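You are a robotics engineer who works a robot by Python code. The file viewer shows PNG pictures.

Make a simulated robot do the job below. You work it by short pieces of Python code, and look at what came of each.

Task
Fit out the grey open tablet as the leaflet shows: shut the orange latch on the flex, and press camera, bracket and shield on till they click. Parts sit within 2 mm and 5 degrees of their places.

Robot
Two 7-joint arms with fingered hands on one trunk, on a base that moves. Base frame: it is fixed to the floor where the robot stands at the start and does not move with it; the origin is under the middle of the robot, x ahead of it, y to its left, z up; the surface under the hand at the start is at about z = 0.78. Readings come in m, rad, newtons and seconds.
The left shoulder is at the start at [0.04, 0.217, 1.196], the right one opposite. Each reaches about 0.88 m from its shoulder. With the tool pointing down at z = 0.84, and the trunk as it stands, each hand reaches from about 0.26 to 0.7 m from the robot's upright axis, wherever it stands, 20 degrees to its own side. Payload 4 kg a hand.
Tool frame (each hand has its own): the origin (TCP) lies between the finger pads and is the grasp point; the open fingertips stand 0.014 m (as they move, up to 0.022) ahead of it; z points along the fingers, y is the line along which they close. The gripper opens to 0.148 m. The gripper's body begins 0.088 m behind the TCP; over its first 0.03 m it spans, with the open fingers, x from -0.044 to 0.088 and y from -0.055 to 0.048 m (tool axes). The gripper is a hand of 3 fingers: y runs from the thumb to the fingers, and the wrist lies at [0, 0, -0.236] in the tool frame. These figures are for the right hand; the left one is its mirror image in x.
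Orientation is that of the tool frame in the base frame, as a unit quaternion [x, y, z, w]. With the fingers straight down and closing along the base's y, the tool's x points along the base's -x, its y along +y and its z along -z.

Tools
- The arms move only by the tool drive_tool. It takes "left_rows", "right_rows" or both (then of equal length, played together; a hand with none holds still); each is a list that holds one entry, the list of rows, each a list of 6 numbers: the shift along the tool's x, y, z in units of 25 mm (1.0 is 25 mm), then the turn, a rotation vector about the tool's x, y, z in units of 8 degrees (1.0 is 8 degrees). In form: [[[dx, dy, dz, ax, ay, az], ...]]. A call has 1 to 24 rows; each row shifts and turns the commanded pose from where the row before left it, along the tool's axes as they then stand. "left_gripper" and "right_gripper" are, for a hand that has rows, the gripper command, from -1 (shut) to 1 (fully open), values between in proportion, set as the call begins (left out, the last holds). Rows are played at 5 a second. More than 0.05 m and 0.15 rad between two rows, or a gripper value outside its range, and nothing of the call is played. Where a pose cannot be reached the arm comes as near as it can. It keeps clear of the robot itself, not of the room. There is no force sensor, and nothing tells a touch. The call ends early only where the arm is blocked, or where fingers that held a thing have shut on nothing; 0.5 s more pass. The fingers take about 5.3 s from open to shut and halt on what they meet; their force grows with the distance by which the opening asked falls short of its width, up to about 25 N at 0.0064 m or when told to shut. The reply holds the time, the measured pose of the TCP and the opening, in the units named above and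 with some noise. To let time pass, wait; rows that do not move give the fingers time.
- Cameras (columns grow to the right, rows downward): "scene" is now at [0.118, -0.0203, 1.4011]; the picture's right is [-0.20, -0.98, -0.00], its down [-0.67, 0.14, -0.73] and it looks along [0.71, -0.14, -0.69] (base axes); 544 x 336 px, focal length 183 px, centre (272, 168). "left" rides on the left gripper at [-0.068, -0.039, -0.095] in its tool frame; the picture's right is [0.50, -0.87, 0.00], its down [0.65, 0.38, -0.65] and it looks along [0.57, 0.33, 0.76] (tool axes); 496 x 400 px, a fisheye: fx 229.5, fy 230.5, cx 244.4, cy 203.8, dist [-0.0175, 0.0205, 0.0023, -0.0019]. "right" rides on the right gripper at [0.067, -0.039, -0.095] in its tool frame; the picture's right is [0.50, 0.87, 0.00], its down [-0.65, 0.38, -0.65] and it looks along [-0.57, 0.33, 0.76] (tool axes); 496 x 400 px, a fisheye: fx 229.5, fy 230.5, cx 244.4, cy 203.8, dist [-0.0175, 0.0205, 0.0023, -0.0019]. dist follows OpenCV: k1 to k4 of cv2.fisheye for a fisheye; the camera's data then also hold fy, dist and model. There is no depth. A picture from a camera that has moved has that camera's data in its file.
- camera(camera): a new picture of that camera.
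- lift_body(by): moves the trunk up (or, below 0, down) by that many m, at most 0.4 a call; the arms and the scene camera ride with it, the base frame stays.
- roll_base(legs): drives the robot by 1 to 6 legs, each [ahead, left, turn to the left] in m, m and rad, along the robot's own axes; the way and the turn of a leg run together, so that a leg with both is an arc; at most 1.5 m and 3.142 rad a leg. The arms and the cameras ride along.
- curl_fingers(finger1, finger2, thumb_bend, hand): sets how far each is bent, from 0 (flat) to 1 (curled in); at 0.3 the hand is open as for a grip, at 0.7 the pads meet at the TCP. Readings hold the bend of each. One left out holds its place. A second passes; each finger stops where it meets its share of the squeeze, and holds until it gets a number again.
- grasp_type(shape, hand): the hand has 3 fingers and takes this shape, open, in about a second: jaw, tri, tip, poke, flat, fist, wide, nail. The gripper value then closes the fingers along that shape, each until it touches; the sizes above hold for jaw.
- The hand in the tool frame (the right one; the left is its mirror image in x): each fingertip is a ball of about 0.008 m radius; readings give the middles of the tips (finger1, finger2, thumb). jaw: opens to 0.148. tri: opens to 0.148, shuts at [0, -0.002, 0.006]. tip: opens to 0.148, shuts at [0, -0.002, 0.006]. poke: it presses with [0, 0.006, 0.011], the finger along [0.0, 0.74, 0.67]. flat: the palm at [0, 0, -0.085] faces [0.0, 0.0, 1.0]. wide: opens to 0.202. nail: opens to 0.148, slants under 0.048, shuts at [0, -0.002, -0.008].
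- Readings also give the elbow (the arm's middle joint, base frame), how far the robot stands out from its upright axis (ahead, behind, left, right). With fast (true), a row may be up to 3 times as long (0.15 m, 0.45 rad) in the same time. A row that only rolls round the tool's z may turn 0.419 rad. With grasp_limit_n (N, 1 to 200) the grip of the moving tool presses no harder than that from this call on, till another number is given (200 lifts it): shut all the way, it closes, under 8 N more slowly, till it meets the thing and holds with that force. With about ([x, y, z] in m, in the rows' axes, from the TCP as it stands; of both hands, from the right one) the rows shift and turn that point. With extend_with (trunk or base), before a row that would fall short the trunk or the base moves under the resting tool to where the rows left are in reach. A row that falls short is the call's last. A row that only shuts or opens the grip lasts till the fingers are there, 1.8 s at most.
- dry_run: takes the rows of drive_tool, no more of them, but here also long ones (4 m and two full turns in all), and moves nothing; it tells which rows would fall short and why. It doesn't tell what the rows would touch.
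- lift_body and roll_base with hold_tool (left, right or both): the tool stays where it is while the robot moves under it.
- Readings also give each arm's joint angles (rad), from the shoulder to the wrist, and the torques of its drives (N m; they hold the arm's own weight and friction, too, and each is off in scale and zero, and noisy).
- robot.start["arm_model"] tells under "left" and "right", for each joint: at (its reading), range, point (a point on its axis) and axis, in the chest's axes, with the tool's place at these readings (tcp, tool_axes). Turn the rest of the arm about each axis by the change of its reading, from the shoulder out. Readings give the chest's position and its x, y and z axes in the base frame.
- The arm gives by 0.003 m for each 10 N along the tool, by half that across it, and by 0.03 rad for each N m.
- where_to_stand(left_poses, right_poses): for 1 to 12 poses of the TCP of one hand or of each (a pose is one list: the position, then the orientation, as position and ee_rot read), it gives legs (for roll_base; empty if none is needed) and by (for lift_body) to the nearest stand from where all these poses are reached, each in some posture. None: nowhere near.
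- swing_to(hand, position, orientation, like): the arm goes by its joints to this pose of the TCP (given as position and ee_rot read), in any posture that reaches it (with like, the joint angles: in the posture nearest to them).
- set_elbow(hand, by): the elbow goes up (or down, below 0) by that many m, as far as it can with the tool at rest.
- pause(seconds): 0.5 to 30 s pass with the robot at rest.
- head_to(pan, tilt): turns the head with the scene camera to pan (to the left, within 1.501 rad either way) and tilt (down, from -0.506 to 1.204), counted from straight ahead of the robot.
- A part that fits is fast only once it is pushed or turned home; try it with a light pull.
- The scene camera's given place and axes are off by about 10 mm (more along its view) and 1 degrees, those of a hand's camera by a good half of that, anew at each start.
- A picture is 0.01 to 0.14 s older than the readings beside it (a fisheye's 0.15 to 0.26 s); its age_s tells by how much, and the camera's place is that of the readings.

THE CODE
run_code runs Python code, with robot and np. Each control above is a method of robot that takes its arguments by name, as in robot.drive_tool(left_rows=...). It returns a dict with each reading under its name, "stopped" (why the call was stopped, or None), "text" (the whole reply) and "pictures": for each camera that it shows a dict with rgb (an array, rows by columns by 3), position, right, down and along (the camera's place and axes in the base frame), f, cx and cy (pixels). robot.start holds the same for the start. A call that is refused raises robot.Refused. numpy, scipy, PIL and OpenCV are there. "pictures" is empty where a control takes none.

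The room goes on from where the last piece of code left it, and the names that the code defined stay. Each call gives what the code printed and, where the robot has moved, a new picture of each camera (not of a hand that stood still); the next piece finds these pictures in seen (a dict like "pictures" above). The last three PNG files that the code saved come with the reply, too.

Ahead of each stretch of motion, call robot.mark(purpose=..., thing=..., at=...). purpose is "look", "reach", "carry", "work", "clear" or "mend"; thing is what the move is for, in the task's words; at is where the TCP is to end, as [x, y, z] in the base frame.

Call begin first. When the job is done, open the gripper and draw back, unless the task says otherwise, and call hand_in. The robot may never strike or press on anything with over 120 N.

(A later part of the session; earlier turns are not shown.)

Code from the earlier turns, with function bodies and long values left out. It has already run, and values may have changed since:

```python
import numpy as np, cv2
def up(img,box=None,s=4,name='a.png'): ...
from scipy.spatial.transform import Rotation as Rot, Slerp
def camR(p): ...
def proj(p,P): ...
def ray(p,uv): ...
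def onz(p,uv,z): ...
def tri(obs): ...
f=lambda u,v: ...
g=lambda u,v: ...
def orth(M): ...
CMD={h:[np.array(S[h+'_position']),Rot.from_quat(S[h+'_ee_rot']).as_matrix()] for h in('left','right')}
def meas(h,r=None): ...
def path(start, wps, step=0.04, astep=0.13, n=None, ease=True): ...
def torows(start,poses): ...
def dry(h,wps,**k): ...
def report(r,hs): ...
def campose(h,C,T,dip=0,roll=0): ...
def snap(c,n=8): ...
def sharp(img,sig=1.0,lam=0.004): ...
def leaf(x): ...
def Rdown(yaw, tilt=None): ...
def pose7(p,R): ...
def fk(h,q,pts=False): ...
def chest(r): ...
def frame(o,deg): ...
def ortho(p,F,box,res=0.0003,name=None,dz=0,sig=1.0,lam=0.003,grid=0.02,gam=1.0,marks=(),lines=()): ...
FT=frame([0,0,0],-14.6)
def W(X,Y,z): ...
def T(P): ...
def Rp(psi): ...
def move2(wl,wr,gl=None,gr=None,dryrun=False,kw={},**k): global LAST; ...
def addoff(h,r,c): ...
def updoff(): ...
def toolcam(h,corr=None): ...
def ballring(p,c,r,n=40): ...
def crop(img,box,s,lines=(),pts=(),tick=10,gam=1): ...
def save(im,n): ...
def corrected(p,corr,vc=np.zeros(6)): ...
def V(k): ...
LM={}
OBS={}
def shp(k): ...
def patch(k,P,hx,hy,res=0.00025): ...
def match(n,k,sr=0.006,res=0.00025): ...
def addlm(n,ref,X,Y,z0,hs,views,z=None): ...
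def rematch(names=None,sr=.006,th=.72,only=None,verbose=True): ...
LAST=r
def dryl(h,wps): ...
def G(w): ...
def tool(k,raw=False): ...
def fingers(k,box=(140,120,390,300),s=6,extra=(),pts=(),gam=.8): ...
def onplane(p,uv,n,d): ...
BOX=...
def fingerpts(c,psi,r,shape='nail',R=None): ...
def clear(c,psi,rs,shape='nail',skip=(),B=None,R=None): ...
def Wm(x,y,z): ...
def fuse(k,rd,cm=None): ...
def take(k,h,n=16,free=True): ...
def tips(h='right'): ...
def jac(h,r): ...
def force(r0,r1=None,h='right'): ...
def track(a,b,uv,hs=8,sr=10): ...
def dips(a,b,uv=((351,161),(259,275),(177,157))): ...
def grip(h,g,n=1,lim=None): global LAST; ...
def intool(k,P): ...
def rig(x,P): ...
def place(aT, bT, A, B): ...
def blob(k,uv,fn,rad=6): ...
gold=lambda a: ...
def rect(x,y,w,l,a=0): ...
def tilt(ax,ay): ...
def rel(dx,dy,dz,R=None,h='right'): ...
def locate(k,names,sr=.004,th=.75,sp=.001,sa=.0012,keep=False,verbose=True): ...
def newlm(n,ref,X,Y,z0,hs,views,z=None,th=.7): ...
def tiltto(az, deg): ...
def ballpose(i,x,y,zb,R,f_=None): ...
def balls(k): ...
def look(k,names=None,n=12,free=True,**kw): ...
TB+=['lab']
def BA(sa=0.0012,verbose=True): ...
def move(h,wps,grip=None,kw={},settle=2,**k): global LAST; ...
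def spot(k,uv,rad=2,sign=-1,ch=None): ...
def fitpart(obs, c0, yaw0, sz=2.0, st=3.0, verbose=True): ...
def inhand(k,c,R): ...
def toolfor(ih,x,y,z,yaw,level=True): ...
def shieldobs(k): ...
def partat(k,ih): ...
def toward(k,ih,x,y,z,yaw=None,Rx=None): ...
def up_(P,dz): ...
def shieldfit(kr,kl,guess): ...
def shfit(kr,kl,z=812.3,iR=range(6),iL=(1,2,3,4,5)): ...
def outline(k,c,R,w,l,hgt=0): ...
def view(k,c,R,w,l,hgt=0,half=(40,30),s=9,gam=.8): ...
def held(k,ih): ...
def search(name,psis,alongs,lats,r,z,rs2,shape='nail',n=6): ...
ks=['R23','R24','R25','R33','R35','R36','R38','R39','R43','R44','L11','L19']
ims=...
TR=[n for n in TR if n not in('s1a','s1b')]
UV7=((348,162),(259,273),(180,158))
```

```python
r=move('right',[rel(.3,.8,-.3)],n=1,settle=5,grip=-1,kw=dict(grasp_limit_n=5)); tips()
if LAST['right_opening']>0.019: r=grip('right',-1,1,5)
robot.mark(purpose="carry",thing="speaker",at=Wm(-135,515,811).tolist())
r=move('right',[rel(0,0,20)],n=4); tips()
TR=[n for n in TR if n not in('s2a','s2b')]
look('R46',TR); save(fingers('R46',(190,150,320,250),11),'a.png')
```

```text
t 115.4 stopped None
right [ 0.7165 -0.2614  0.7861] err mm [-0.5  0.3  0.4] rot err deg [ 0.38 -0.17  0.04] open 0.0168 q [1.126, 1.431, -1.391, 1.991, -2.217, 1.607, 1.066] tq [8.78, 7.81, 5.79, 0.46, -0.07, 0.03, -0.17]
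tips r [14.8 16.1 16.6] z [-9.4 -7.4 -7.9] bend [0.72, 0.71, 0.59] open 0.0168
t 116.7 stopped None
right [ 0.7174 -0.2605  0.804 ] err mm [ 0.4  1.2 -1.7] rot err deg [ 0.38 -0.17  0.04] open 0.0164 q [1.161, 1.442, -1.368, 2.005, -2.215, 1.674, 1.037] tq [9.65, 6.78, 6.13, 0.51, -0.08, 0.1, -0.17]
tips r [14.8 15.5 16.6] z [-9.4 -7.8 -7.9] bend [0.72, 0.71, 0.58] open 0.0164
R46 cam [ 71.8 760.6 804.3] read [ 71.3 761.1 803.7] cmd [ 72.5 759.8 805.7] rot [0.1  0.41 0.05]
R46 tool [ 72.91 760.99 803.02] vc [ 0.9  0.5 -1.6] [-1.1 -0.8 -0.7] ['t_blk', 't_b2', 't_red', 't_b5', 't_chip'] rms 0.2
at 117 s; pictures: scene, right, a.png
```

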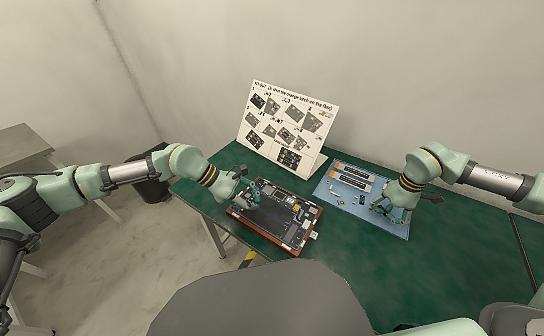

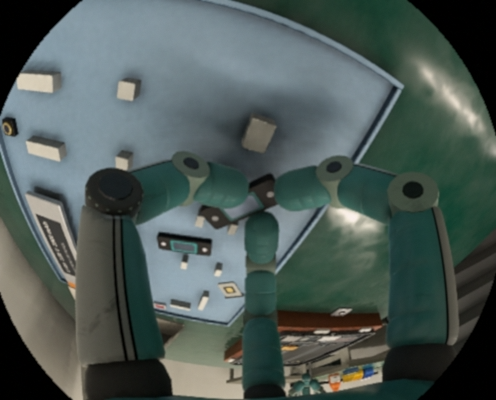

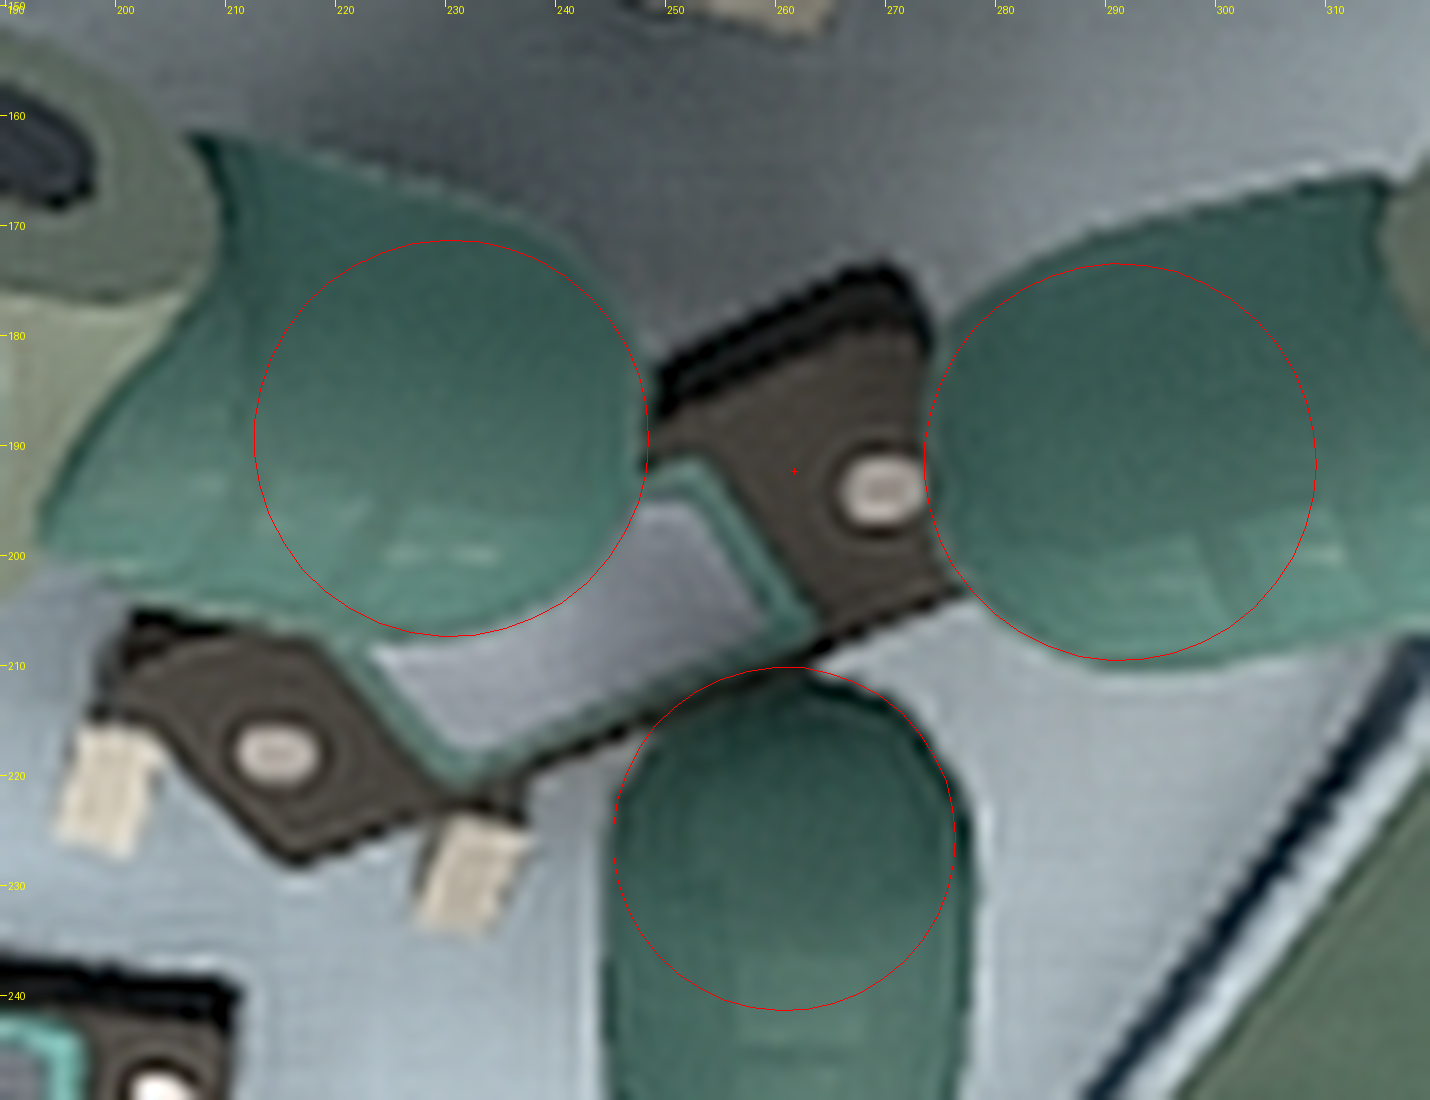

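```python
SK=np.array([[16.12,0,0],[-16.12,0,0]])/1e3
c0,R0=fitpart([('R45',m,spot('R45',u,4,1)) for m,u in zip(SK,[(214.8,212),(271.8,189.5)])],(66.6,767.6,787.45),135.7,sz=.1,st=.1)
ext=[R0.T@(onz(V('R45'),np.array(u),.7874)-c0) for u in[(255.5,185.7),(265,203.3),(231.5,216.5),(216,223.5),(286.3,196.5),(275.3,173)]]; print(np.array(ext)*1e3)
uS=[spot('R46',(214.7,217.9),4,1),np.array([269.7,194.1])]
tz=T(tool('R46')[0])*1e3
c_,R_=fitpart([('R46',m,u) for m,u in zip(SK,uS)],tz+[-7,7,2.9],138,sz=.3,st=1); IH=inhand('R46',c_,R_); print(IH[0]*1e3)
P=toolfor(IH,-135.2,525.0,821,89.7,level=False); P=(P[0]+Wm(.5,1.6,0),P[1])
wps=[(Wm(60,745,830),Rp(75)),(P[0]+Wm(12,14,20),Rp(33)),up_(P,10),P]
r=dry('right',wps,step=.025)
if 'every row' in r['text']:
    r=move('right',wps,step=.025,settle=4); tips(); TB2=[n for n in TB if n!='spkR']; look('R47',TB2,sp=.002,sa=.002); take('L22','left'); locate('L22',TB2)
    partat('R47',IH); c0,R0=held('R47',IH)
    save(np.hstack([view(k,c0,R0,41.3,15.3,4.5,half=(45,35),s=8) for k in('R47','L22')]),'a.png')
```

```text
part [ 66.62 767.55 787.45  -0.    -0.   135.67] sd [0.1 0.1 0.1 0.1 0.1 0.3] rms px 0.02
[[-10.1061  -5.5988  -0.0463]
 [ -9.5845   6.3314  -0.0463]
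 [  9.863    6.6695  -0.0454]
 [ 20.0993   7.4583  -0.0449]
 [-20.7609   7.1079  -0.0468]
 [-21.2274  -7.9632  -0.0468]]
part [ 63.21 768.7  805.99   0.38   0.42 137.92] sd [0.2 0.1 0.3 0.8 0.8 0.5] rms px 0.04
[-11.1068  -5.5305  -2.8907]
every row is in reach
right fingertips at the last pose, as now bent (base frame): [[0.516, 0.003, 0.827], [0.542, 0.011, 0.826], [0.535, -0.016, 0.826]]
t 121.6 stopped None
right [ 0.53   -0.0003  0.8181] err mm [-1.4 -0.3 -0. ] rot err deg [0.34 0.05 0.21] open 0.0164 q [1.182, 0.634, -1.361, 2.4, -2.601, 2.222, 2.728] tq [14.04, 2.66, 4.99, 1.18, -0.06, 0.05, -0.19]
tips r [14.8 15.5 16.6] z [-9.4 -7.8 -7.9] bend [0.72, 0.71, 0.58] open 0.0164
R47 cam [-132.4  513.8  816.7] read [-133.3  514.2  817.8] cmd [-134.   514.2  818.1] rot [-0.13  0.19  0.27]
R47 tool [-133.67  512.56  816.53] vc [-0.4 -1.5 -1.1] [ 0.5 -0.5 -0.2] ['chipS', 'gold', 'xtal', 'cpu', 'ant1', 'spkL', 'batA', 'batB'] rms 0.14
L22 cam [-293.4  521.   862.9] read [-293.   522.2  862.7] cmd [-289.7  520.5  865.4] rot [-0.27  0.04 -0.02]
L22 tool [-292.95  521.85  864.31] vc [0.3 0.3 1.5] [-0.1 -0.5  0.2] ['chipS', 'chipB', 'gold', 'simc', 'wire', 'xtal', 'cpu', 'ant1', 'spkL', 'campad', 'simc2'] rms 0.2
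part at [-134.43  524.95  819.4 ] yaw 89.96 tilt [0.1 0.1]
at 122 s; pictures: scene, right, a.png
```

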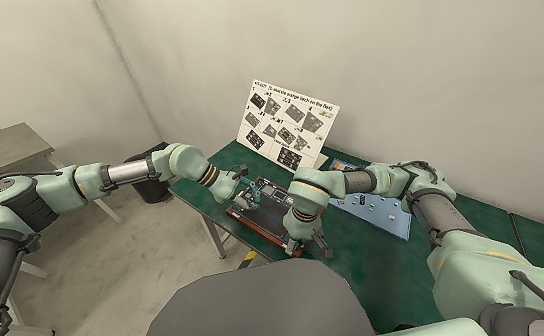

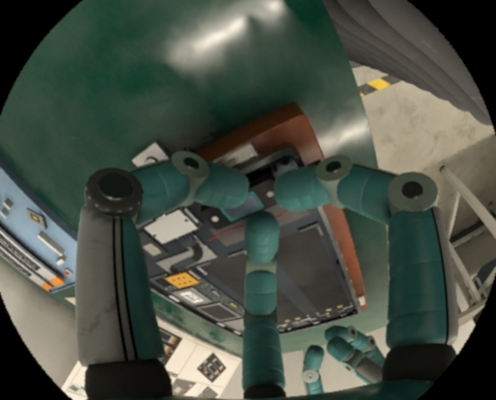

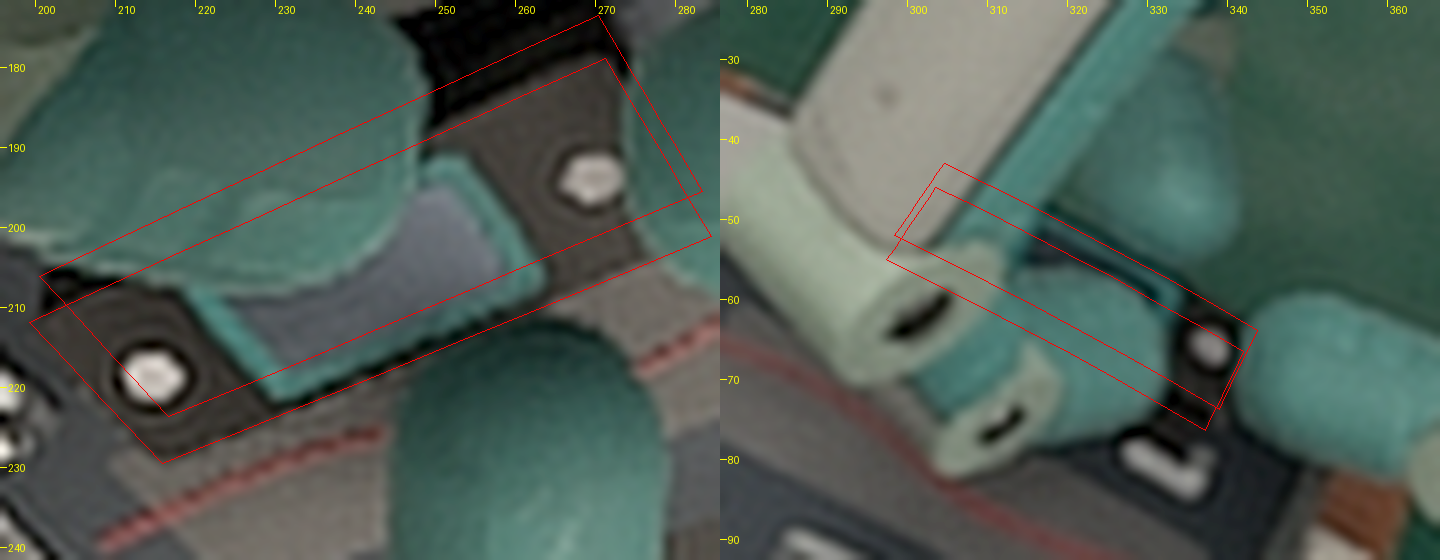

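```python
newlm('brk1','R43',-133.3,562,.8112,(2.5,2.2),['R47'],z=.8114); LM['brk1']['P']=onz(V('R43'),LM['brk1']['refuv'],.8114)
addlm('shl','R35',-186.8,614.2,.8115,(6,8.5),[]); TB+=['shl']; TB2=[n for n in TB if n!='spkR']
addlm('wire3','R25',-158.5,541,.8062,(5,14),[]); addlm('batc','R25',-181,548,.808,(5,4),[]); addlm('batd','R25',-181,535.5,.808,(5,4),[])
for n in('shl','batc','batd','brk1'): print(n,match(n,'R47',.003)[1:])
c_,R_=fitpart([('R47',SK[0],spot('R47',(214.7,218.5),4,1)),('R47',SK[1],np.array([269.7,193.9])),('L22',SK[1],spot('L22',(337.8,65.8),3,1))],(-134.4,525,819.4),90,sz=1,st=1); IH=inhand('R47',c_,R_); print(IH[0]*1e3)
```

```text
brk1:  R47 0.80 [ 0. -0.]
   [-133.1  562.   811.4] [array([-0., -0.]), array([0., 0.])]
shl (0.6470901966094971, array([0.    , 0.0002]))
batc (0.40769267082214355, array([ 0.001 , -0.0004]))
batd (0, None)
brk1 (0.80419921875, array([ 0., -0.]))
part [-134.    524.67  820.07    0.48    0.     90.36] sd [0.1 0.1 0.2 0.4 1.  0.4] rms px 0.12
[-10.6498  -5.7595  -3.5551]
at 122 s; pictures: none, as the robot has not moved
```

```python
TB+=['brk1']; TB2=[n for n in TB if n!='spkR']
P=toward('R47',IH,-135.0,524.8,814.6,89.8,tiltto(180,4))
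r=move('right',[P],n=4); look('R48',TB2,sp=.002,sa=.002); partat('R48',IH); UV8=((334,166),(260,267),(191,163)); dips('R47','R48',UV8); r0=LAST; print(track('R47','R48',(215,218),5,3))
```

```text
part at [-134.    524.67  820.07] yaw 90.36 tilt [0.5 0. ]
t 122.9 stopped None
right [0.5325 0.0007 0.8127] err mm [ 0.8 -0.1  0. ] rot err deg [ 0.2  -0.31  0.33] open 0.0164 q [1.203, 0.599, -1.395, 2.339, -2.583, 2.255, 2.71] tq [15.1, 1.86, 4.83, 0.85, -0.04, 0.12, -0.18]
R48 cam [-134.   514.6  812. ] read [-134.9  516.3  812.4] cmd [-134.9  514.3  812.7] rot [0.15 0.27 0.35]
R48 tool [-134.83  513.52  812.26] vc [-0.2 -1.5 -0.2] [ 1.4 -0.3 -1.7] ['chipS', 'gold', 'xtal', 'cpu', 'ant1', 'batA', 'batB', 'brk1'] rms 0.11
part at [-135.28  525.61  815.83] yaw 89.83 tilt [ 0.8 -3.9]
f1,f2,thumb px [array([0.07, 0.19, 0.96]), array([-0.11, -0.02,  0.99]), array([-0.11,  0.01,  0.99])]
[-0.04  0.05  1.  ]
at 123 s; pictures: scene, right
```

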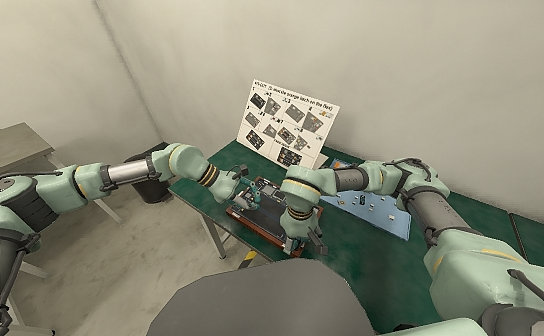

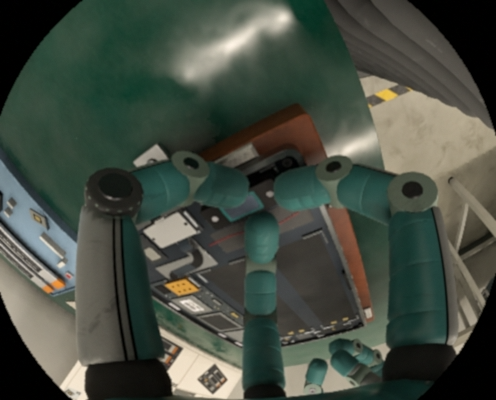

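```python
r=move('right',[rel(0,-.7,-2.3)],n=2); force(r0); look('R49',TB2,sp=.002,sa=.002,free=False); partat('R49',IH); dips('R48','R49',UV8); print(track('R48','R49',(215,218),5,3),track('R48','R49',(267,194),5,3))
```

```text
t 123.8 stopped None
right [0.5305 0.001  0.8109] err mm [-0.5 -0.   0.5] rot err deg [ 0.2  -0.31  0.33] open 0.0169 q [1.199, 0.593, -1.4, 2.339, -2.588, 2.253, 2.714] tq [14.25, 1.71, 4.81, 1.23, 0.11, 0.03, -0.17]
force on hand [0.2 1.5 0.7] resid [-0.37  0.34  0.14  0.17 -0.02 -0.01  0.01]
R49 cam [-135.1  512.4  810. ] read [-134.7  514.3  810.6] cmd [-134.9  513.6  810.4] rot [0.18 0.27 0.2 ]
R49 tool [-135.96  512.88  809.72] vc [-0.9 -0.3 -0.6] [ 0.1 -1.4  2.3] ['gold', 'simc', 'xtal', 'cpu', 'ant1', 'spkL', 'batA', 'batB', 'brk1'] rms 0.18
part at [-136.44  524.96  813.31] yaw 89.92 tilt [ 0.9 -3.9]
f1,f2,thumb px [array([-0.16, -0.06,  0.98]), array([-0.09, -0.  ,  1.  ]), array([-0.1 , -0.04,  1.  ])]
[-0.02 -0.03  1.  ] [0.04 0.13 0.99]
at 124 s; pictures: scene
```

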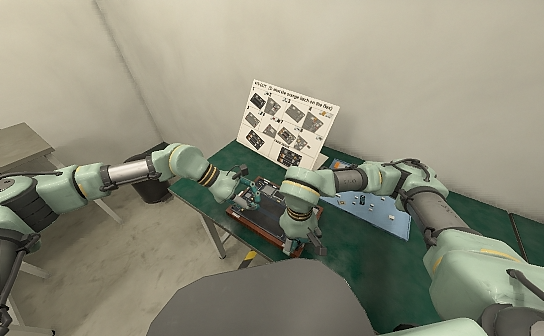

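```python
r=move('right',[rel(.8,0,-.2)],n=1); force(r0); look('R50',TB2,sp=.002,sa=.002,free=False); c,y=partat('R50',IH); dips('R48','R50',UV8); print(track('R48','R50',(215,218),5,3))
take('L23','left'); locate('L23',TB2,verbose=False); c0,R0=held('R50',IH); u=proj(V('L23'),c0+R0@SK[1]); print(u,spot('L23',u,3,1))
```

```text
t 124.5 stopped None
right [0.531  0.0003 0.8103] err mm [0.2 0.  0.1] rot err deg [ 0.2  -0.31  0.33] open 0.0169 q [1.199, 0.595, -1.398, 2.34, -2.588, 2.253, 2.712] tq [14.74, 2.96, 4.98, 1.39, 0.03, 0.15, -0.19]
force on hand [-0.5 -0.1 -0.6] resid [-0.44  0.96  0.14  0.45 -0.02 -0.09 -0.01]
R50 cam [-134.4  513.2  810.5] read [-134.1  515.   810. ] cmd [-134.1  513.6  810.2] rot [0.14 0.32 0.17]
R50 tool [-135.17  512.61  810.12] vc [-0.9 -1.3 -0.2] [-1.3 -0.6  2. ] ['gold', 'xtal', 'cpu', 'ant1', 'batA', 'batB', 'brk1'] rms 0.1
part at [-135.63  524.7   813.69] yaw 89.87 tilt [ 0.8 -4. ]
f1,f2,thumb px [array([-0.05, -0.14,  0.98]), array([0.05, 0.03, 1.  ]), array([-0.19, -0.05,  1.  ])]
[0.13 0.25 0.99]
L23 cam [-293.5  521.   862.9] read [-293.1  522.1  862.7] cmd [-289.7  520.5  865.4] rot [-0.26  0.03 -0.02]
[334.5785  70.5375] [334.6442  70.5287]
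at 125 s; pictures: scene
```

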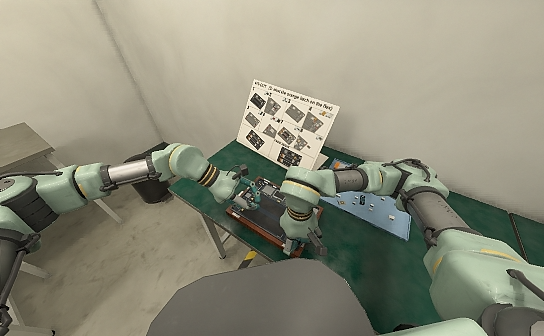

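```python
r=move('right',[rel(.2,.1,-1)],n=1,settle=1); force(r0)
robot.mark(purpose="clear",thing="speaker",at=rel(0,10,14)[0].tolist())
r=grip('right',G(0.027),1)
r=move('right',[rel(0,0,6),(rel(0,10,14)[0],Rp(34))],n=4)
look('R51',TB2,sp=.002,sa=.002); take('L24','left'); locate('L24',TB2,verbose=False)
save(np.hstack([ortho(V(k),FT,(-0.154,-0.116,0.495,0.555),0.00007,dz=.8102,gam=.8,grid=.005,lam=.002,lines=[rect(-135.2,525,15.3,41.3,-.3)]) for k in('R51','L24')]),'a.png')
```

```text
t 125.0 stopped None
right [0.531  0.0002 0.8101] err mm [0.1 0.2 0.9] rot err deg [ 0.09 -0.33  0.21] open 0.017 q [1.199, 0.595, -1.4, 2.339, -2.59, 2.253, 2.712] tq [14.15, 1.89, 4.44, 0.9, -0.09, -0.02, -0.19]
force on hand [0.4 0.5 2.4] resid [-0.23  0.23  0.07  0.17 -0.03 -0.01 -0.01]
t 126.2 stopped None
right [0.5313 0.0015 0.81  ] err mm [0.4 1.5 0.8] rot err deg [ 0.32 -0.3   0.21] open 0.0261 q [1.197, 0.595, -1.4, 2.339, -2.59, 2.253, 2.712] tq [14.65, 2.54, 4.58, 1.37, 0.17, 0.08, -0.21]
tips r [17.9 20.5 22.1] z [-9.7 -7.1 -8.9] bend [0.7, 0.68, 0.55] open 0.0261
t 127.5 stopped None
right [ 0.5394 -0.002   0.8244] err mm [-1.2  0.5  1.2] rot err deg [ 0.13 -0.09  0.18] open 0.0278 q [1.211, 0.654, -1.361, 2.384, -2.566, 2.201, 2.639] tq [15.37, 3.0, 4.96, 1.29, -0.09, 0.03, -0.18]
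R51 cam [-134.   522.8  823.5] read [-134.   523.7  824.1] cmd [-133.9  523.7  823.2] rot [0.05 0.18 0.21]
R51 tool [-133.88  522.91  822.41] vc [ 0.  -0.5 -1.1] [-0.6 -0.  -0.2] ['chipS', 'chipB', 'gold', 'simc', 'xtal', 'cpu', 'batA', 'batB', 'brk1'] rms 0.11
L24 cam [-293.4  521.   863. ] read [-293.1  522.2  862.7] cmd [-289.7  520.5  865.4] rot [-0.27  0.04 -0.02]
at 128 s; pictures: scene, right, a.png
```

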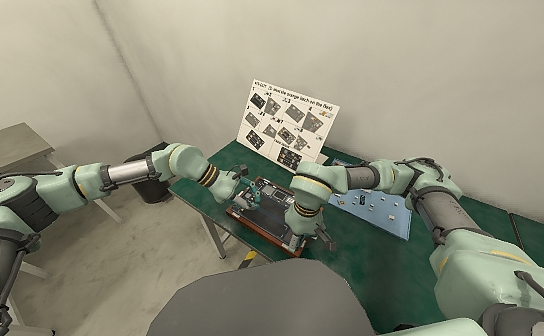

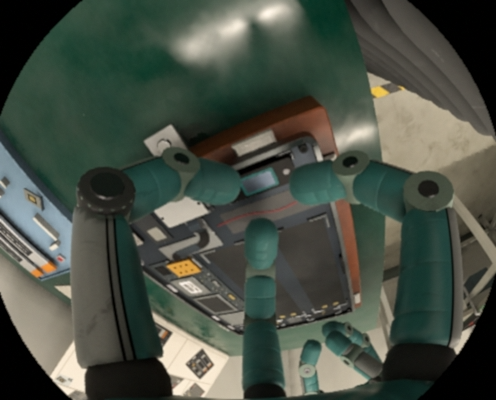

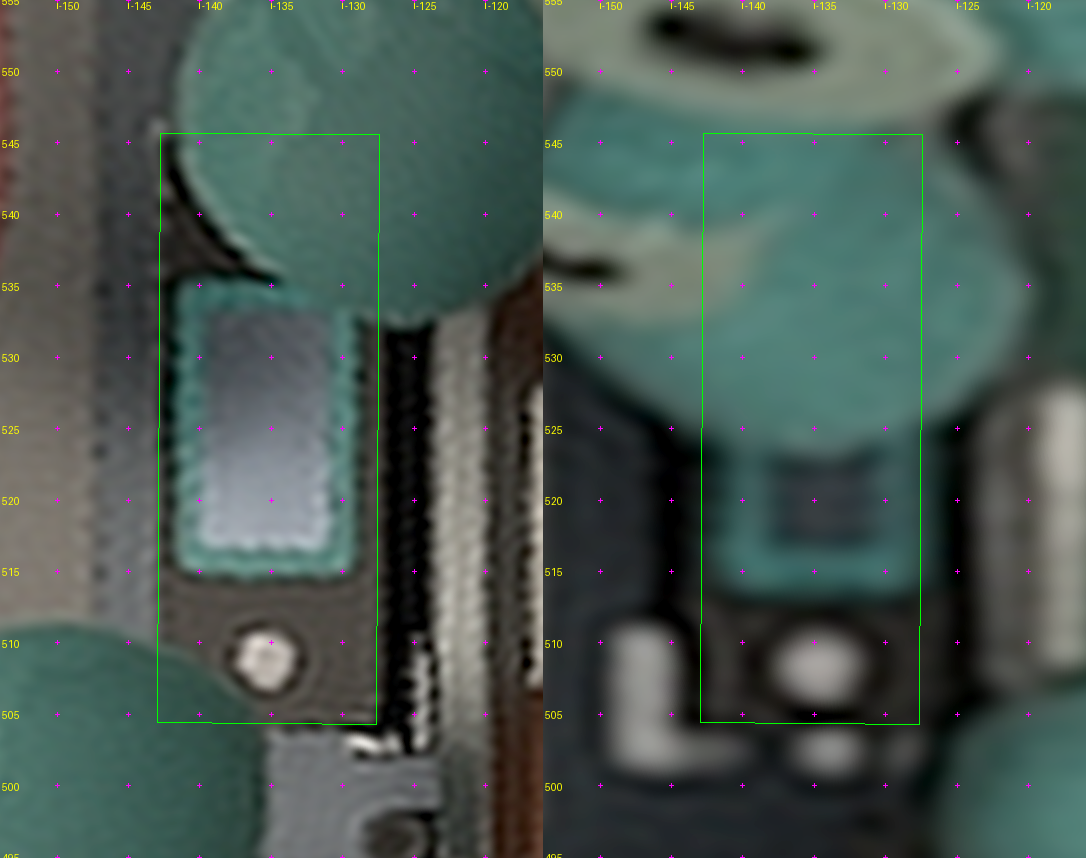

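```python
BOX.pop('spk2')
for n in('s1a','s1b'):
    LM.pop(n)
    for kk in [kk for kk in OBS if kk[0]==n]: OBS.pop(kk)
newlm('s1a','R46',-7.8,809.5,.7875,(3.5,3.5),['R44','R45','R43','R51']); newlm('s1b','R46',-2.8,777.5,.7875,(3.5,3.5),['R44','R45','R43','R51'])
for k in('R44','R45','R46'): print([np.round(T(onz(V(k),spot(k,proj(V(k),LM[n]['P']),3.5,1),.7875))*1e3,1) for n in('s1a','s1b')])
BOX['spk1']=(-5.2,793.3,15.5,41.5,9.2,787.4); BOX['b8']=(-27.5,790.3,10.5,5.5,0,791); BOX['b9']=(-27.5,761.3,10.5,5.5,0,791)
search('spk1',range(24,56,3),range(-16,1,2),[-2,-1,0,1,2],21,784.6,[18,16],n=8)
search('spk1',range(84,116,3),range(0,17,2),[-2,-1,0,1,2],21,784.6,[18,16],n=8)
search('spk1',[64,69,74],range(-8,9,1),[4,5,6],23,784.6,[20],n=3); search('spk1',[4,9,14],range(-8,9,1),[-4,-5,-6],23,784.6,[20],n=3)
```

```text
s1a:  R44 0.98 [ 0.3 -0. ] R45 0.96 [ 0.1 -0.1] R43 0.79 [-0.1  0.7] R51 0.00 None
   [ -7.7 809.5 787.6] [array([-0.,  0.]), array([-0.1,  0.3]), array([-0.2,  0. ]), array([ 0.1, -0.3])]
s1b:  R44 0.97 [ 0.1 -0.1] R45 0.96 [ 0.1 -0.1] R43 0.86 [-0.2  0.6] R51 0.00 None
   [ -2.9 777.5 787.6] [array([-0. ,  0.1]), array([-0.2,  0.1]), array([-0.1,  0.1]), array([ 0.1, -0.4])]
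[array([ -7.4, 809.5, 787.5]), array([ -2.7, 777.4, 787.5])]
[array([ -7.8, 809.2, 787.5]), array([ -2.7, 777.5, 787.5])]
[array([ -7.8, 809.4, 787.5]), array([ -2.7, 777.6, 787.5])]
(0.0, 54, -16, -1, array([ -3.6, 777.3]), ('b8', 0.0), ('b8', 0.3))
(-0.1, 54, -16, 0, array([ -2.6, 777.5]), ('b8', -0.1), ('b8', 0.2))
(-0.3, 54, -16, 1, array([ -1.7, 777.7]), ('b8', -0.3), ('b8', 0.0))
(-0.4, 54, -16, 2, array([ -0.7, 777.8]), ('b8', -0.4), ('b8', -0.1))
(-0.7, 54, -16, -2, array([ -4.6, 777.2]), ('spk1', -0.7), ('b8', 0.5))
(-0.8, 24, -6, 2, array([ -2.3, 787.7]), ('spk1', -0.8), ('b8', -0.3))
(-1.0, 51, -16, -2, array([ -4.6, 777.2]), ('b8', -1.0), ('b8', -0.6))
(-1.1, 24, -6, 1, array([ -3.3, 787.5]), ('b8', -0.7), ('b8', -1.1))
(-3.9, 114, 0, -2, array([ -7.2, 793. ]), ('bat1', -3.9), ('b6', -2.2))
(-4.0, 114, 0, -1, array([ -6.2, 793.1]), ('bat1', -4.0), ('b6', -2.5))
(-4.1, 114, 0, 0, array([ -5.2, 793.3]), ('bat1', -4.1), ('b6', -2.8))
(-4.1, 114, 0, 1, array([ -4.2, 793.5]), ('bat1', -4.1), ('b6', -3.0))
(-4.2, 114, 0, 2, array([ -3.2, 793.6]), ('bat1', -4.2), ('b6', -3.2))
(-4.3, 111, 0, -2, array([ -7.2, 793. ]), ('bat1', -4.3), ('bat1', -2.6))
(-4.4, 111, 0, -1, array([ -6.2, 793.1]), ('bat1', -4.4), ('bat1', -2.7))
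(-4.4, 111, 0, 0, array([ -5.2, 793.3]), ('bat1', -4.4), ('b6', -2.9))
(-2.6, 69, -8, 4, array([  0., 786.]), ('b8', -2.6), ('b8', -2.6))
(-2.8, 69, -8, 5, array([  1. , 786.2]), ('b7', -2.8), ('b8', -2.5))
(-3.2, 74, -7, 4, array([ -0.1, 787. ]), ('b7', -3.2), ('b7', -2.3))
(-1.2, 14, -5, -4, array([ -8.3, 787.7]), ('b9', -1.2), ('b9', -0.6))
(-1.3, 14, -6, -4, array([ -8.2, 786.7]), ('b6', -1.3), ('b6', -0.6))
(-1.3, 14, -4, -4, array([ -8.5, 788.7]), ('b9', -1.3), ('b9', -0.7))
at 128 s; pictures: none, as the robot has not moved
```

```python
search('spk1',[33,36,39],range(0,6,1),[-1,0,1],33,784.6,[28,23,19,16],n=10)
```

```text
(2.4, 33, 2, 1, array([ -4.5, 795.4]), ('spk1', 3.3), ('b8', 2.4))
(2.4, 33, 3, -1, array([ -6.7, 796.1]), ('spk1', 2.4), ('b8', 2.5))
(2.4, 33, 3, 0, array([ -5.7, 796.3]), ('spk1', 2.4), ('b8', 2.8))
(2.4, 33, 3, 1, array([ -4.7, 796.4]), ('spk1', 2.4), ('b8', 3.2))
(2.4, 36, 3, 1, array([ -4.7, 796.4]), ('spk1', 2.6), ('b8', 2.4))
(2.0, 36, 3, 0, array([ -5.7, 796.3]), ('spk1', 2.6), ('b8', 2.0))
(1.9, 33, 2, 0, array([ -5.5, 795.3]), ('spk1', 3.3), ('b8', 1.9))
(1.8, 39, 4, -1, array([ -6.8, 797.1]), ('spk1', 1.8), ('b8', 1.9))
(1.8, 39, 4, 0, array([ -5.8, 797.2]), ('spk1', 1.8), ('b8', 2.2))
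(1.8, 39, 4, 1, array([ -4.9, 797.4]), ('spk1', 1.8), ('b8', 2.5))
at 128 s; pictures: none, as the robot has not moved
```

```python
print(clear((-4.5,792.4,784.6),35,[29.5]),clear((-5,797.3,784.6),35,[24,20,16],skip=['spk1']))
def move2(wl,wr,gl=None,gr=None,dryrun=False,kw={},settle=3,**k):
    global LAST
    n=k.pop('n',None) or max(len(path(CMD['left'],wl,**k)),len(path(CMD['right'],wr,**k))); n=min(n,24-settle)
    pl=path(CMD['left'],wl,n=n,**k); pr=path(CMD['right'],wr,n=n,**k); z=[[0.]*6]*settle
    a=dict(left_rows=[torows(CMD['left'],pl)+z],right_rows=[torows(CMD['right'],pr)+z])
    if dryrun:
        r=robot.dry_run(**a); print(r['text']); return r
    if gl is not None: a['left_gripper']=gl
    if gr is not None: a['right_gripper']=gr
    r=robot.drive_tool(**a,**kw); LAST=r
    CMD['left']=list(pl[-1]); CMD['right']=list(pr[-1]); report(r,['left','right'])
    if r['stopped']: print(r['text'])
    return r
PO2=campose('left',Wm(-495,505,950),Wm(-358,575,810),dip=32); print(T(PO2[0]),T(PO2[0]-PO2[1][:,2]*.236))
wl=[(Wm(-400,512,862),CMD['left'][1]),PO2]
wr=[rel(5,10,8),(Wm(-12,778,825),Rp(35)),(Wm(-5.2,791.6,808),Rp(35)),(Wm(-5.2,791.6,795),Rp(35))]
r=move2(wl,wr,dryrun=True,step=.025)
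if 'every row' in r['text']:
    robot.mark(purpose="reach",thing="speaker",at=Wm(-4.5,792.4,784.6).tolist())
    r=move2(wl,wr,gr=G(.043),step=.025); tips(); TR+=['s1a','s1b']
    look('R52',TR,sp=.002); take('L25','left',24); locate('L25',TB2,sp=.002,sa=.002)
    save(fingers('R52',(120,90,400,300),5),'a.png')
    ortho(V('L25'),FT,(-0.39,-0.11,0.48,0.67),0.00018,'b.png',dz=.808,gam=.8,grid=.01,lam=.002)
```

```text
[('spk1', 3.0), ('b8', 3.9), ('bat1', 11.9)] [('b8', 3.5), ('bat1', 9.4), ('b9', 12.2)]
[-0.4628  0.521   0.8322] [-0.6382  0.4318  0.9625]
left hand would fall short: row 15, 16, 17 (row 15: joint 7 at its end (1 is at the shoulder); short by 0.007 m and 0.017 rad; another posture of the arm reaches the last pose; with extend_with the robot looks for a place from which the rows are in reach)
left fingertips at the last pose, as now bent (base frame): [[0.637, 0.312, 0.833], [0.623, 0.32, 0.816], [0.614, 0.306, 0.833]]
right fingertips at the last pose, as now bent (base frame): [[0.745, -0.19, 0.803], [0.781, -0.177, 0.803], [0.774, -0.214, 0.803]]
at 128 s; pictures: scene
```

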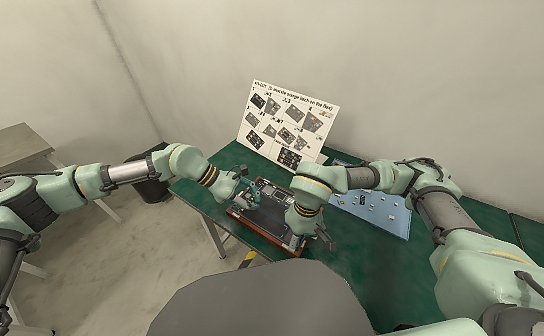

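```python
PO2=campose('left',Wm(-468,475,955),Wm(-358,580,810),dip=35); print(T(PO2[0]),T(PO2[0]-PO2[1][:,2]*.236))
sl=Slerp([0,1],Rot.from_matrix([CMD['left'][1],PO2[1]]))
wl=[(Wm(-400,502,860),sl(.7).as_matrix()),PO2]
r=move2(wl,wr,dryrun=True,step=.025)
if 'every row' in r['text']:
    robot.mark(purpose="reach",thing="speaker",at=Wm(-4.5,792.4,784.6).tolist())
    r=move2(wl,wr,gr=G(.043),step=.025); tips(); TR+=['s1a','s1b']
    look('R52',TR,sp=.002); take('L25','left',24); locate('L25',TB2,sp=.002,sa=.002)
    save(fingers('R52',(120,90,400,300),5),'a.png')
    ortho(V('L25'),FT,(-0.39,-0.11,0.48,0.67),0.00018,'b.png',dz=.808,gam=.8,grid=.01,lam=.002)
```

```text
[-0.4483  0.4933  0.8348] [-0.5833  0.3649  0.9796]
every row is in reach
left fingertips at the last pose, as now bent (base frame): [[0.608, 0.309, 0.835], [0.591, 0.314, 0.819], [0.587, 0.297, 0.835]]
right fingertips at the last pose, as now bent (base frame): [[0.745, -0.19, 0.803], [0.781, -0.177, 0.803], [0.774, -0.214, 0.803]]
t 131.6 stopped None
left [0.5937 0.3116 0.8352] err mm [3.3 2.2 0.4] rot err deg [ 0.02  0.27 -0.26] open 0.0117 q [1.244, 0.782, -1.475, 1.497, -1.239, 1.079, -2.55] tq [21.35, 0.93, 8.68, 0.11, 0.53, 0.12, -0.28]
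right [ 0.7683 -0.1975  0.7957] err mm [ 1.  -3.   0.7] rot err deg [ 0.02 -0.11  0.11] open 0.0419 q [1.148, 1.201, -1.29, 1.798, -2.307, 1.798, 1.742] tq [12.5, 7.0, 6.3, 1.14, -0.09, 0.03, -0.14]
tips r [30.1 30.3 28.8] z [-7.5 -7.8 -8.4] bend [0.62, 0.62, 0.51] open 0.0419
R52 cam [ -4.  792.8 792.9] read [ -2.5 794.5 795.4] cmd [ -5.2 791.6 795. ] rot [0.01 0.03 0.11]
R52 tool [ -3.28 792.99 793.26] vc [ 0.7  0.1 -1.1] [-0.7 -0.3 -1. ] ['t_blk', 't_b2', 't_b1r', 't_red', 't_chip', 's1a', 's1b'] rms 0.2
L25 cam [-450.8  495.6  833.5] read [-451.7  496.6  834.5] cmd [-448.3  493.3  834.8] rot [-0.23  0.01 -0.19]
L25 tool [-450.23  496.05  833.83] vc [ 1.1 -0.1 -0.1] [ 0.9 -1.6  0. ] ['gold', 'xtal', 'spkL', 'campad', 'batA', 'batB'] rms 0.25
at 132 s; pictures: scene, right, left, a.png, b.png
```

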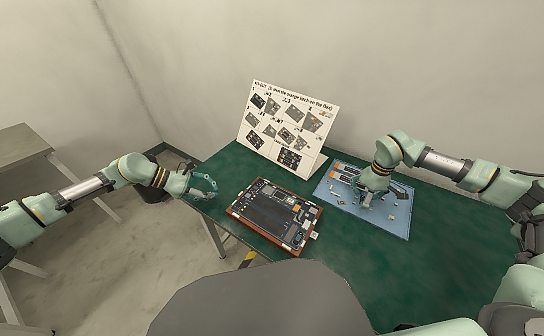

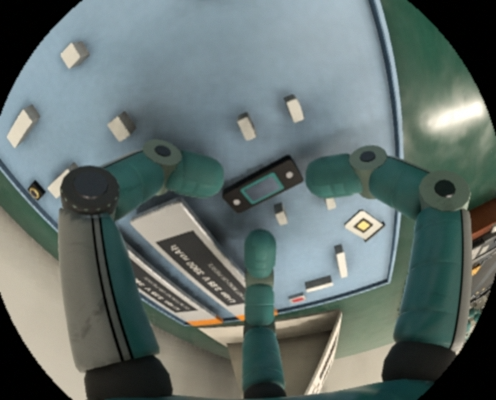

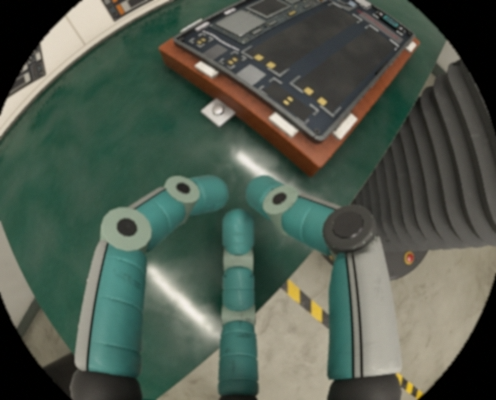

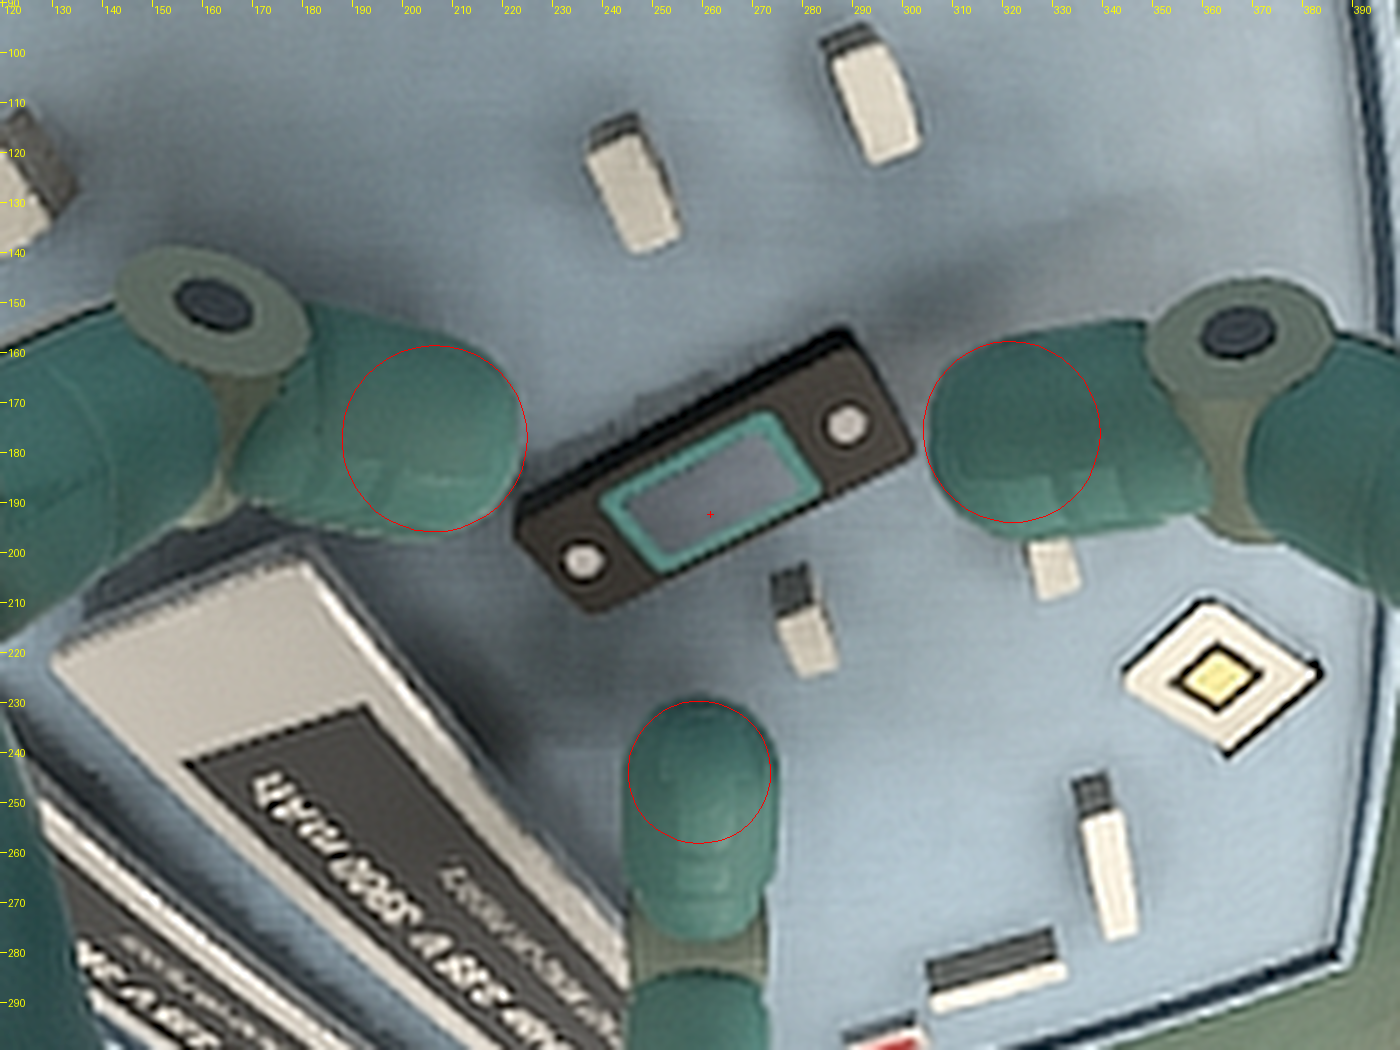

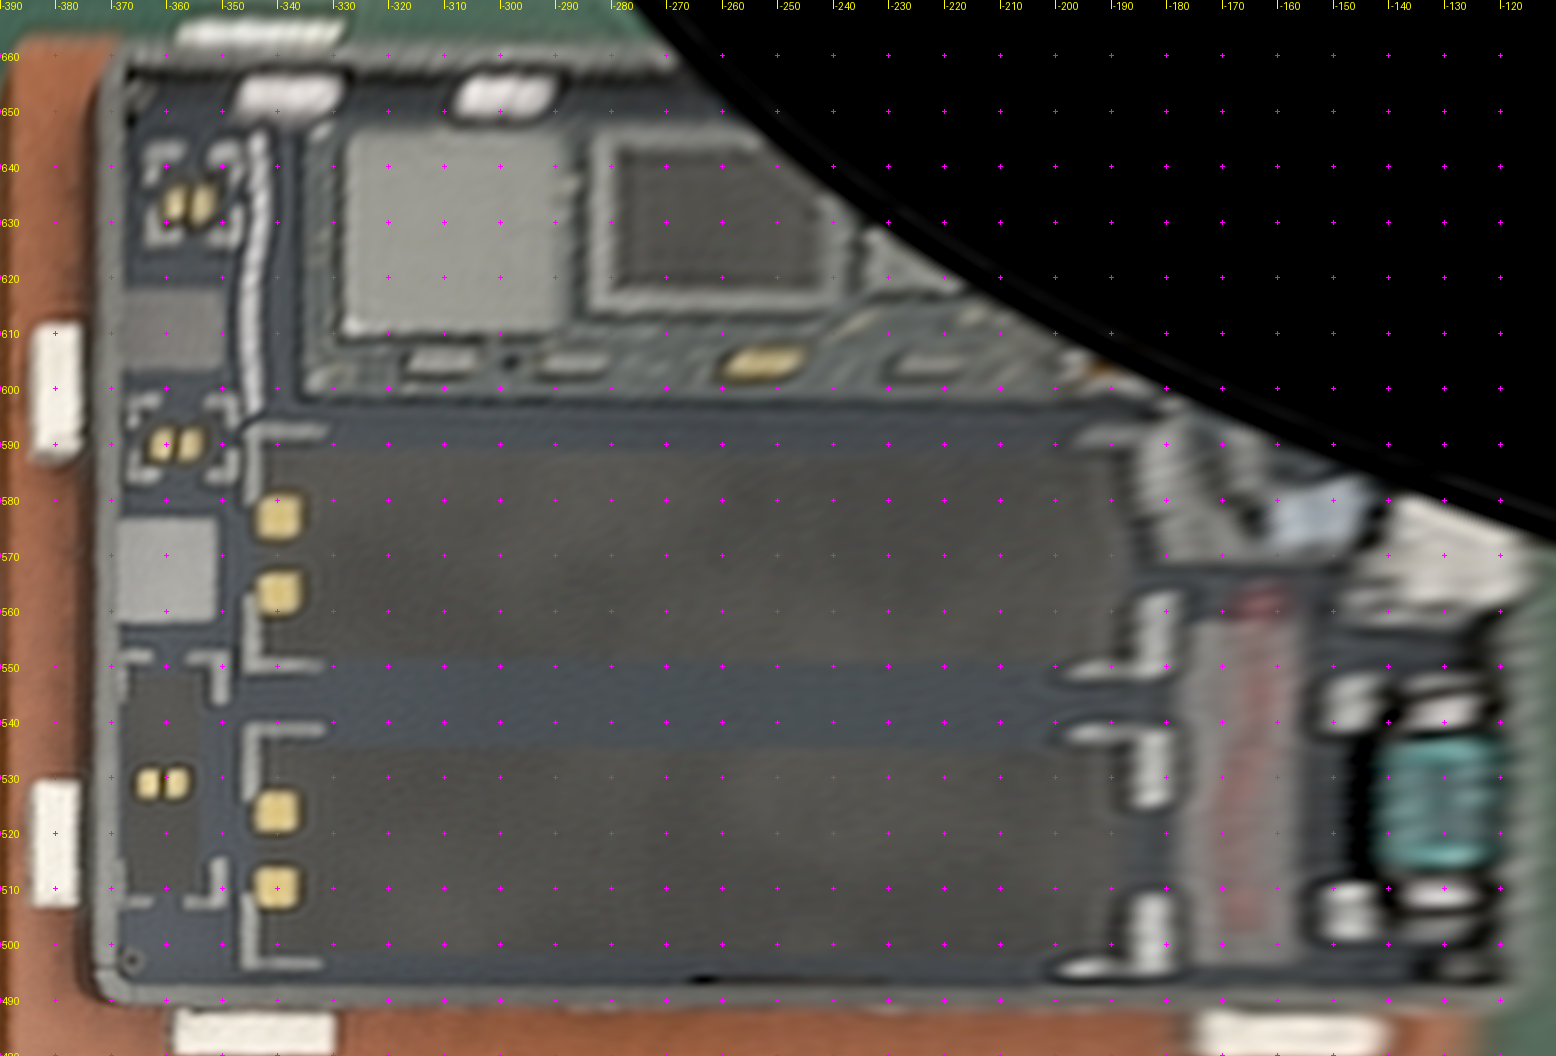

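```python
r=move('right',[(Wm(-5.7,791.0,786),Rp(35))],n=4); look('R53',TR,sp=.002); dips('R52','R53',((367,156),(259,281),(162,150)))
print(clear(T(tool('R53')[0])*1e3,35,[29.5]))
```

```text
t 132.9 stopped None
right [ 0.7668 -0.194   0.7842] err mm [-0.1 -0.1 -1.8] rot err deg [ 0.02 -0.11  0.11] open 0.0419 q [1.126, 1.194, -1.29, 1.796, -2.311, 1.773, 1.759] tq [12.36, 6.71, 6.4, 0.68, -0.06, 0.0, -0.14]
R53 cam [ -4.6 790.4 784.3] read [ -5.6 792.1 783.9] cmd [ -5.7 791.  786. ] rot [0.01 0.07 0.15]
R53 tool [ -4.17 791.2  784.47] vc [ 1.   0.  -0.4] [-0.7  0.  -1. ] ['t_blk', 't_b1r', 't_red', 's1a', 's1b'] rms 0.16
f1,f2,thumb px [array([-0.01, -0.  ,  1.  ]), array([-0.09,  0.01,  1.  ]), array([-0.01, -0.  ,  1.  ])]
[('b8', 2.7), ('spk1', 4.0), ('b6', 11.4)]
at 133 s; pictures: scene, right
```

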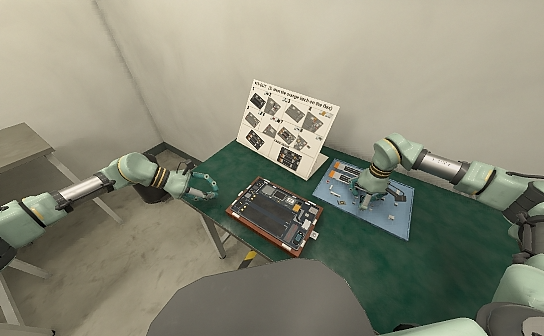

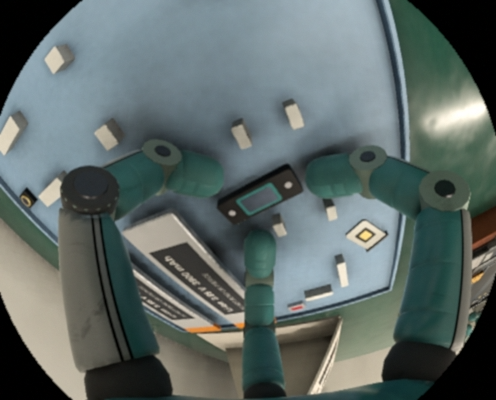

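```python
r=move('right',[rel(-1,6,0)],n=3,settle=7,grip=-1,kw=dict(grasp_limit_n=5)); tips()
if LAST['right_opening']>0.019: r=grip('right',-1,1,5)
robot.mark(purpose="carry",thing="speaker",at=Wm(-359,519,811).tolist())
TR=[n for n in TR if n not in('s1a','s1b')]
if 0.012<LAST['right_opening']<0.02:
    r=move('right',[rel(0,0,22)],n=4); tips()
look('R54',TR); save(fingers('R54',(190,150,320,250),11),'a.png')
```

```text
t 135.0 stopped None
right [ 0.771  -0.1933  0.7848] err mm [-2.   1.1 -1.2] rot err deg [ 0.02 -0.11  0.11] open 0.0153 q [1.133, 1.187, -1.29, 1.772, -2.309, 1.777, 1.74] tq [12.82, 7.15, 5.98, 0.67, -0.06, 0.05, -0.2]
tips r [13.1 15.8 16.8] z [-8.8 -8.5 -7.3] bend [0.72, 0.71, 0.58] open 0.0153
t 136.4 stopped None
right [ 0.772  -0.1959  0.8076] err mm [-1.  -1.5 -0.4] rot err deg [ 0.02 -0.11  0.11] open 0.0148 q [1.18, 1.199, -1.285, 1.791, -2.307, 1.838, 1.716] tq [13.64, 6.81, 6.36, 1.02, -0.09, 0.14, -0.13]
tips r [13.2 15.2 18.1] z [-8.3 -7.9 -6.9] bend [0.72, 0.71, 0.58] open 0.0148
R54 cam [ -6.1 797.4 807.2] read [ -5.  797.7 807.3] cmd [ -6.7 797.  808. ] rot [0.05 0.09 0.21]
R54 tool [ -5.2  796.83 805.86] vc [ 0.8 -0.5 -1.6] [-0.5  0.4 -0.6] ['t_blk', 't_b2', 't_b1r', 't_red'] rms 0.14
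at 136 s; pictures: scene, right, a.png
```

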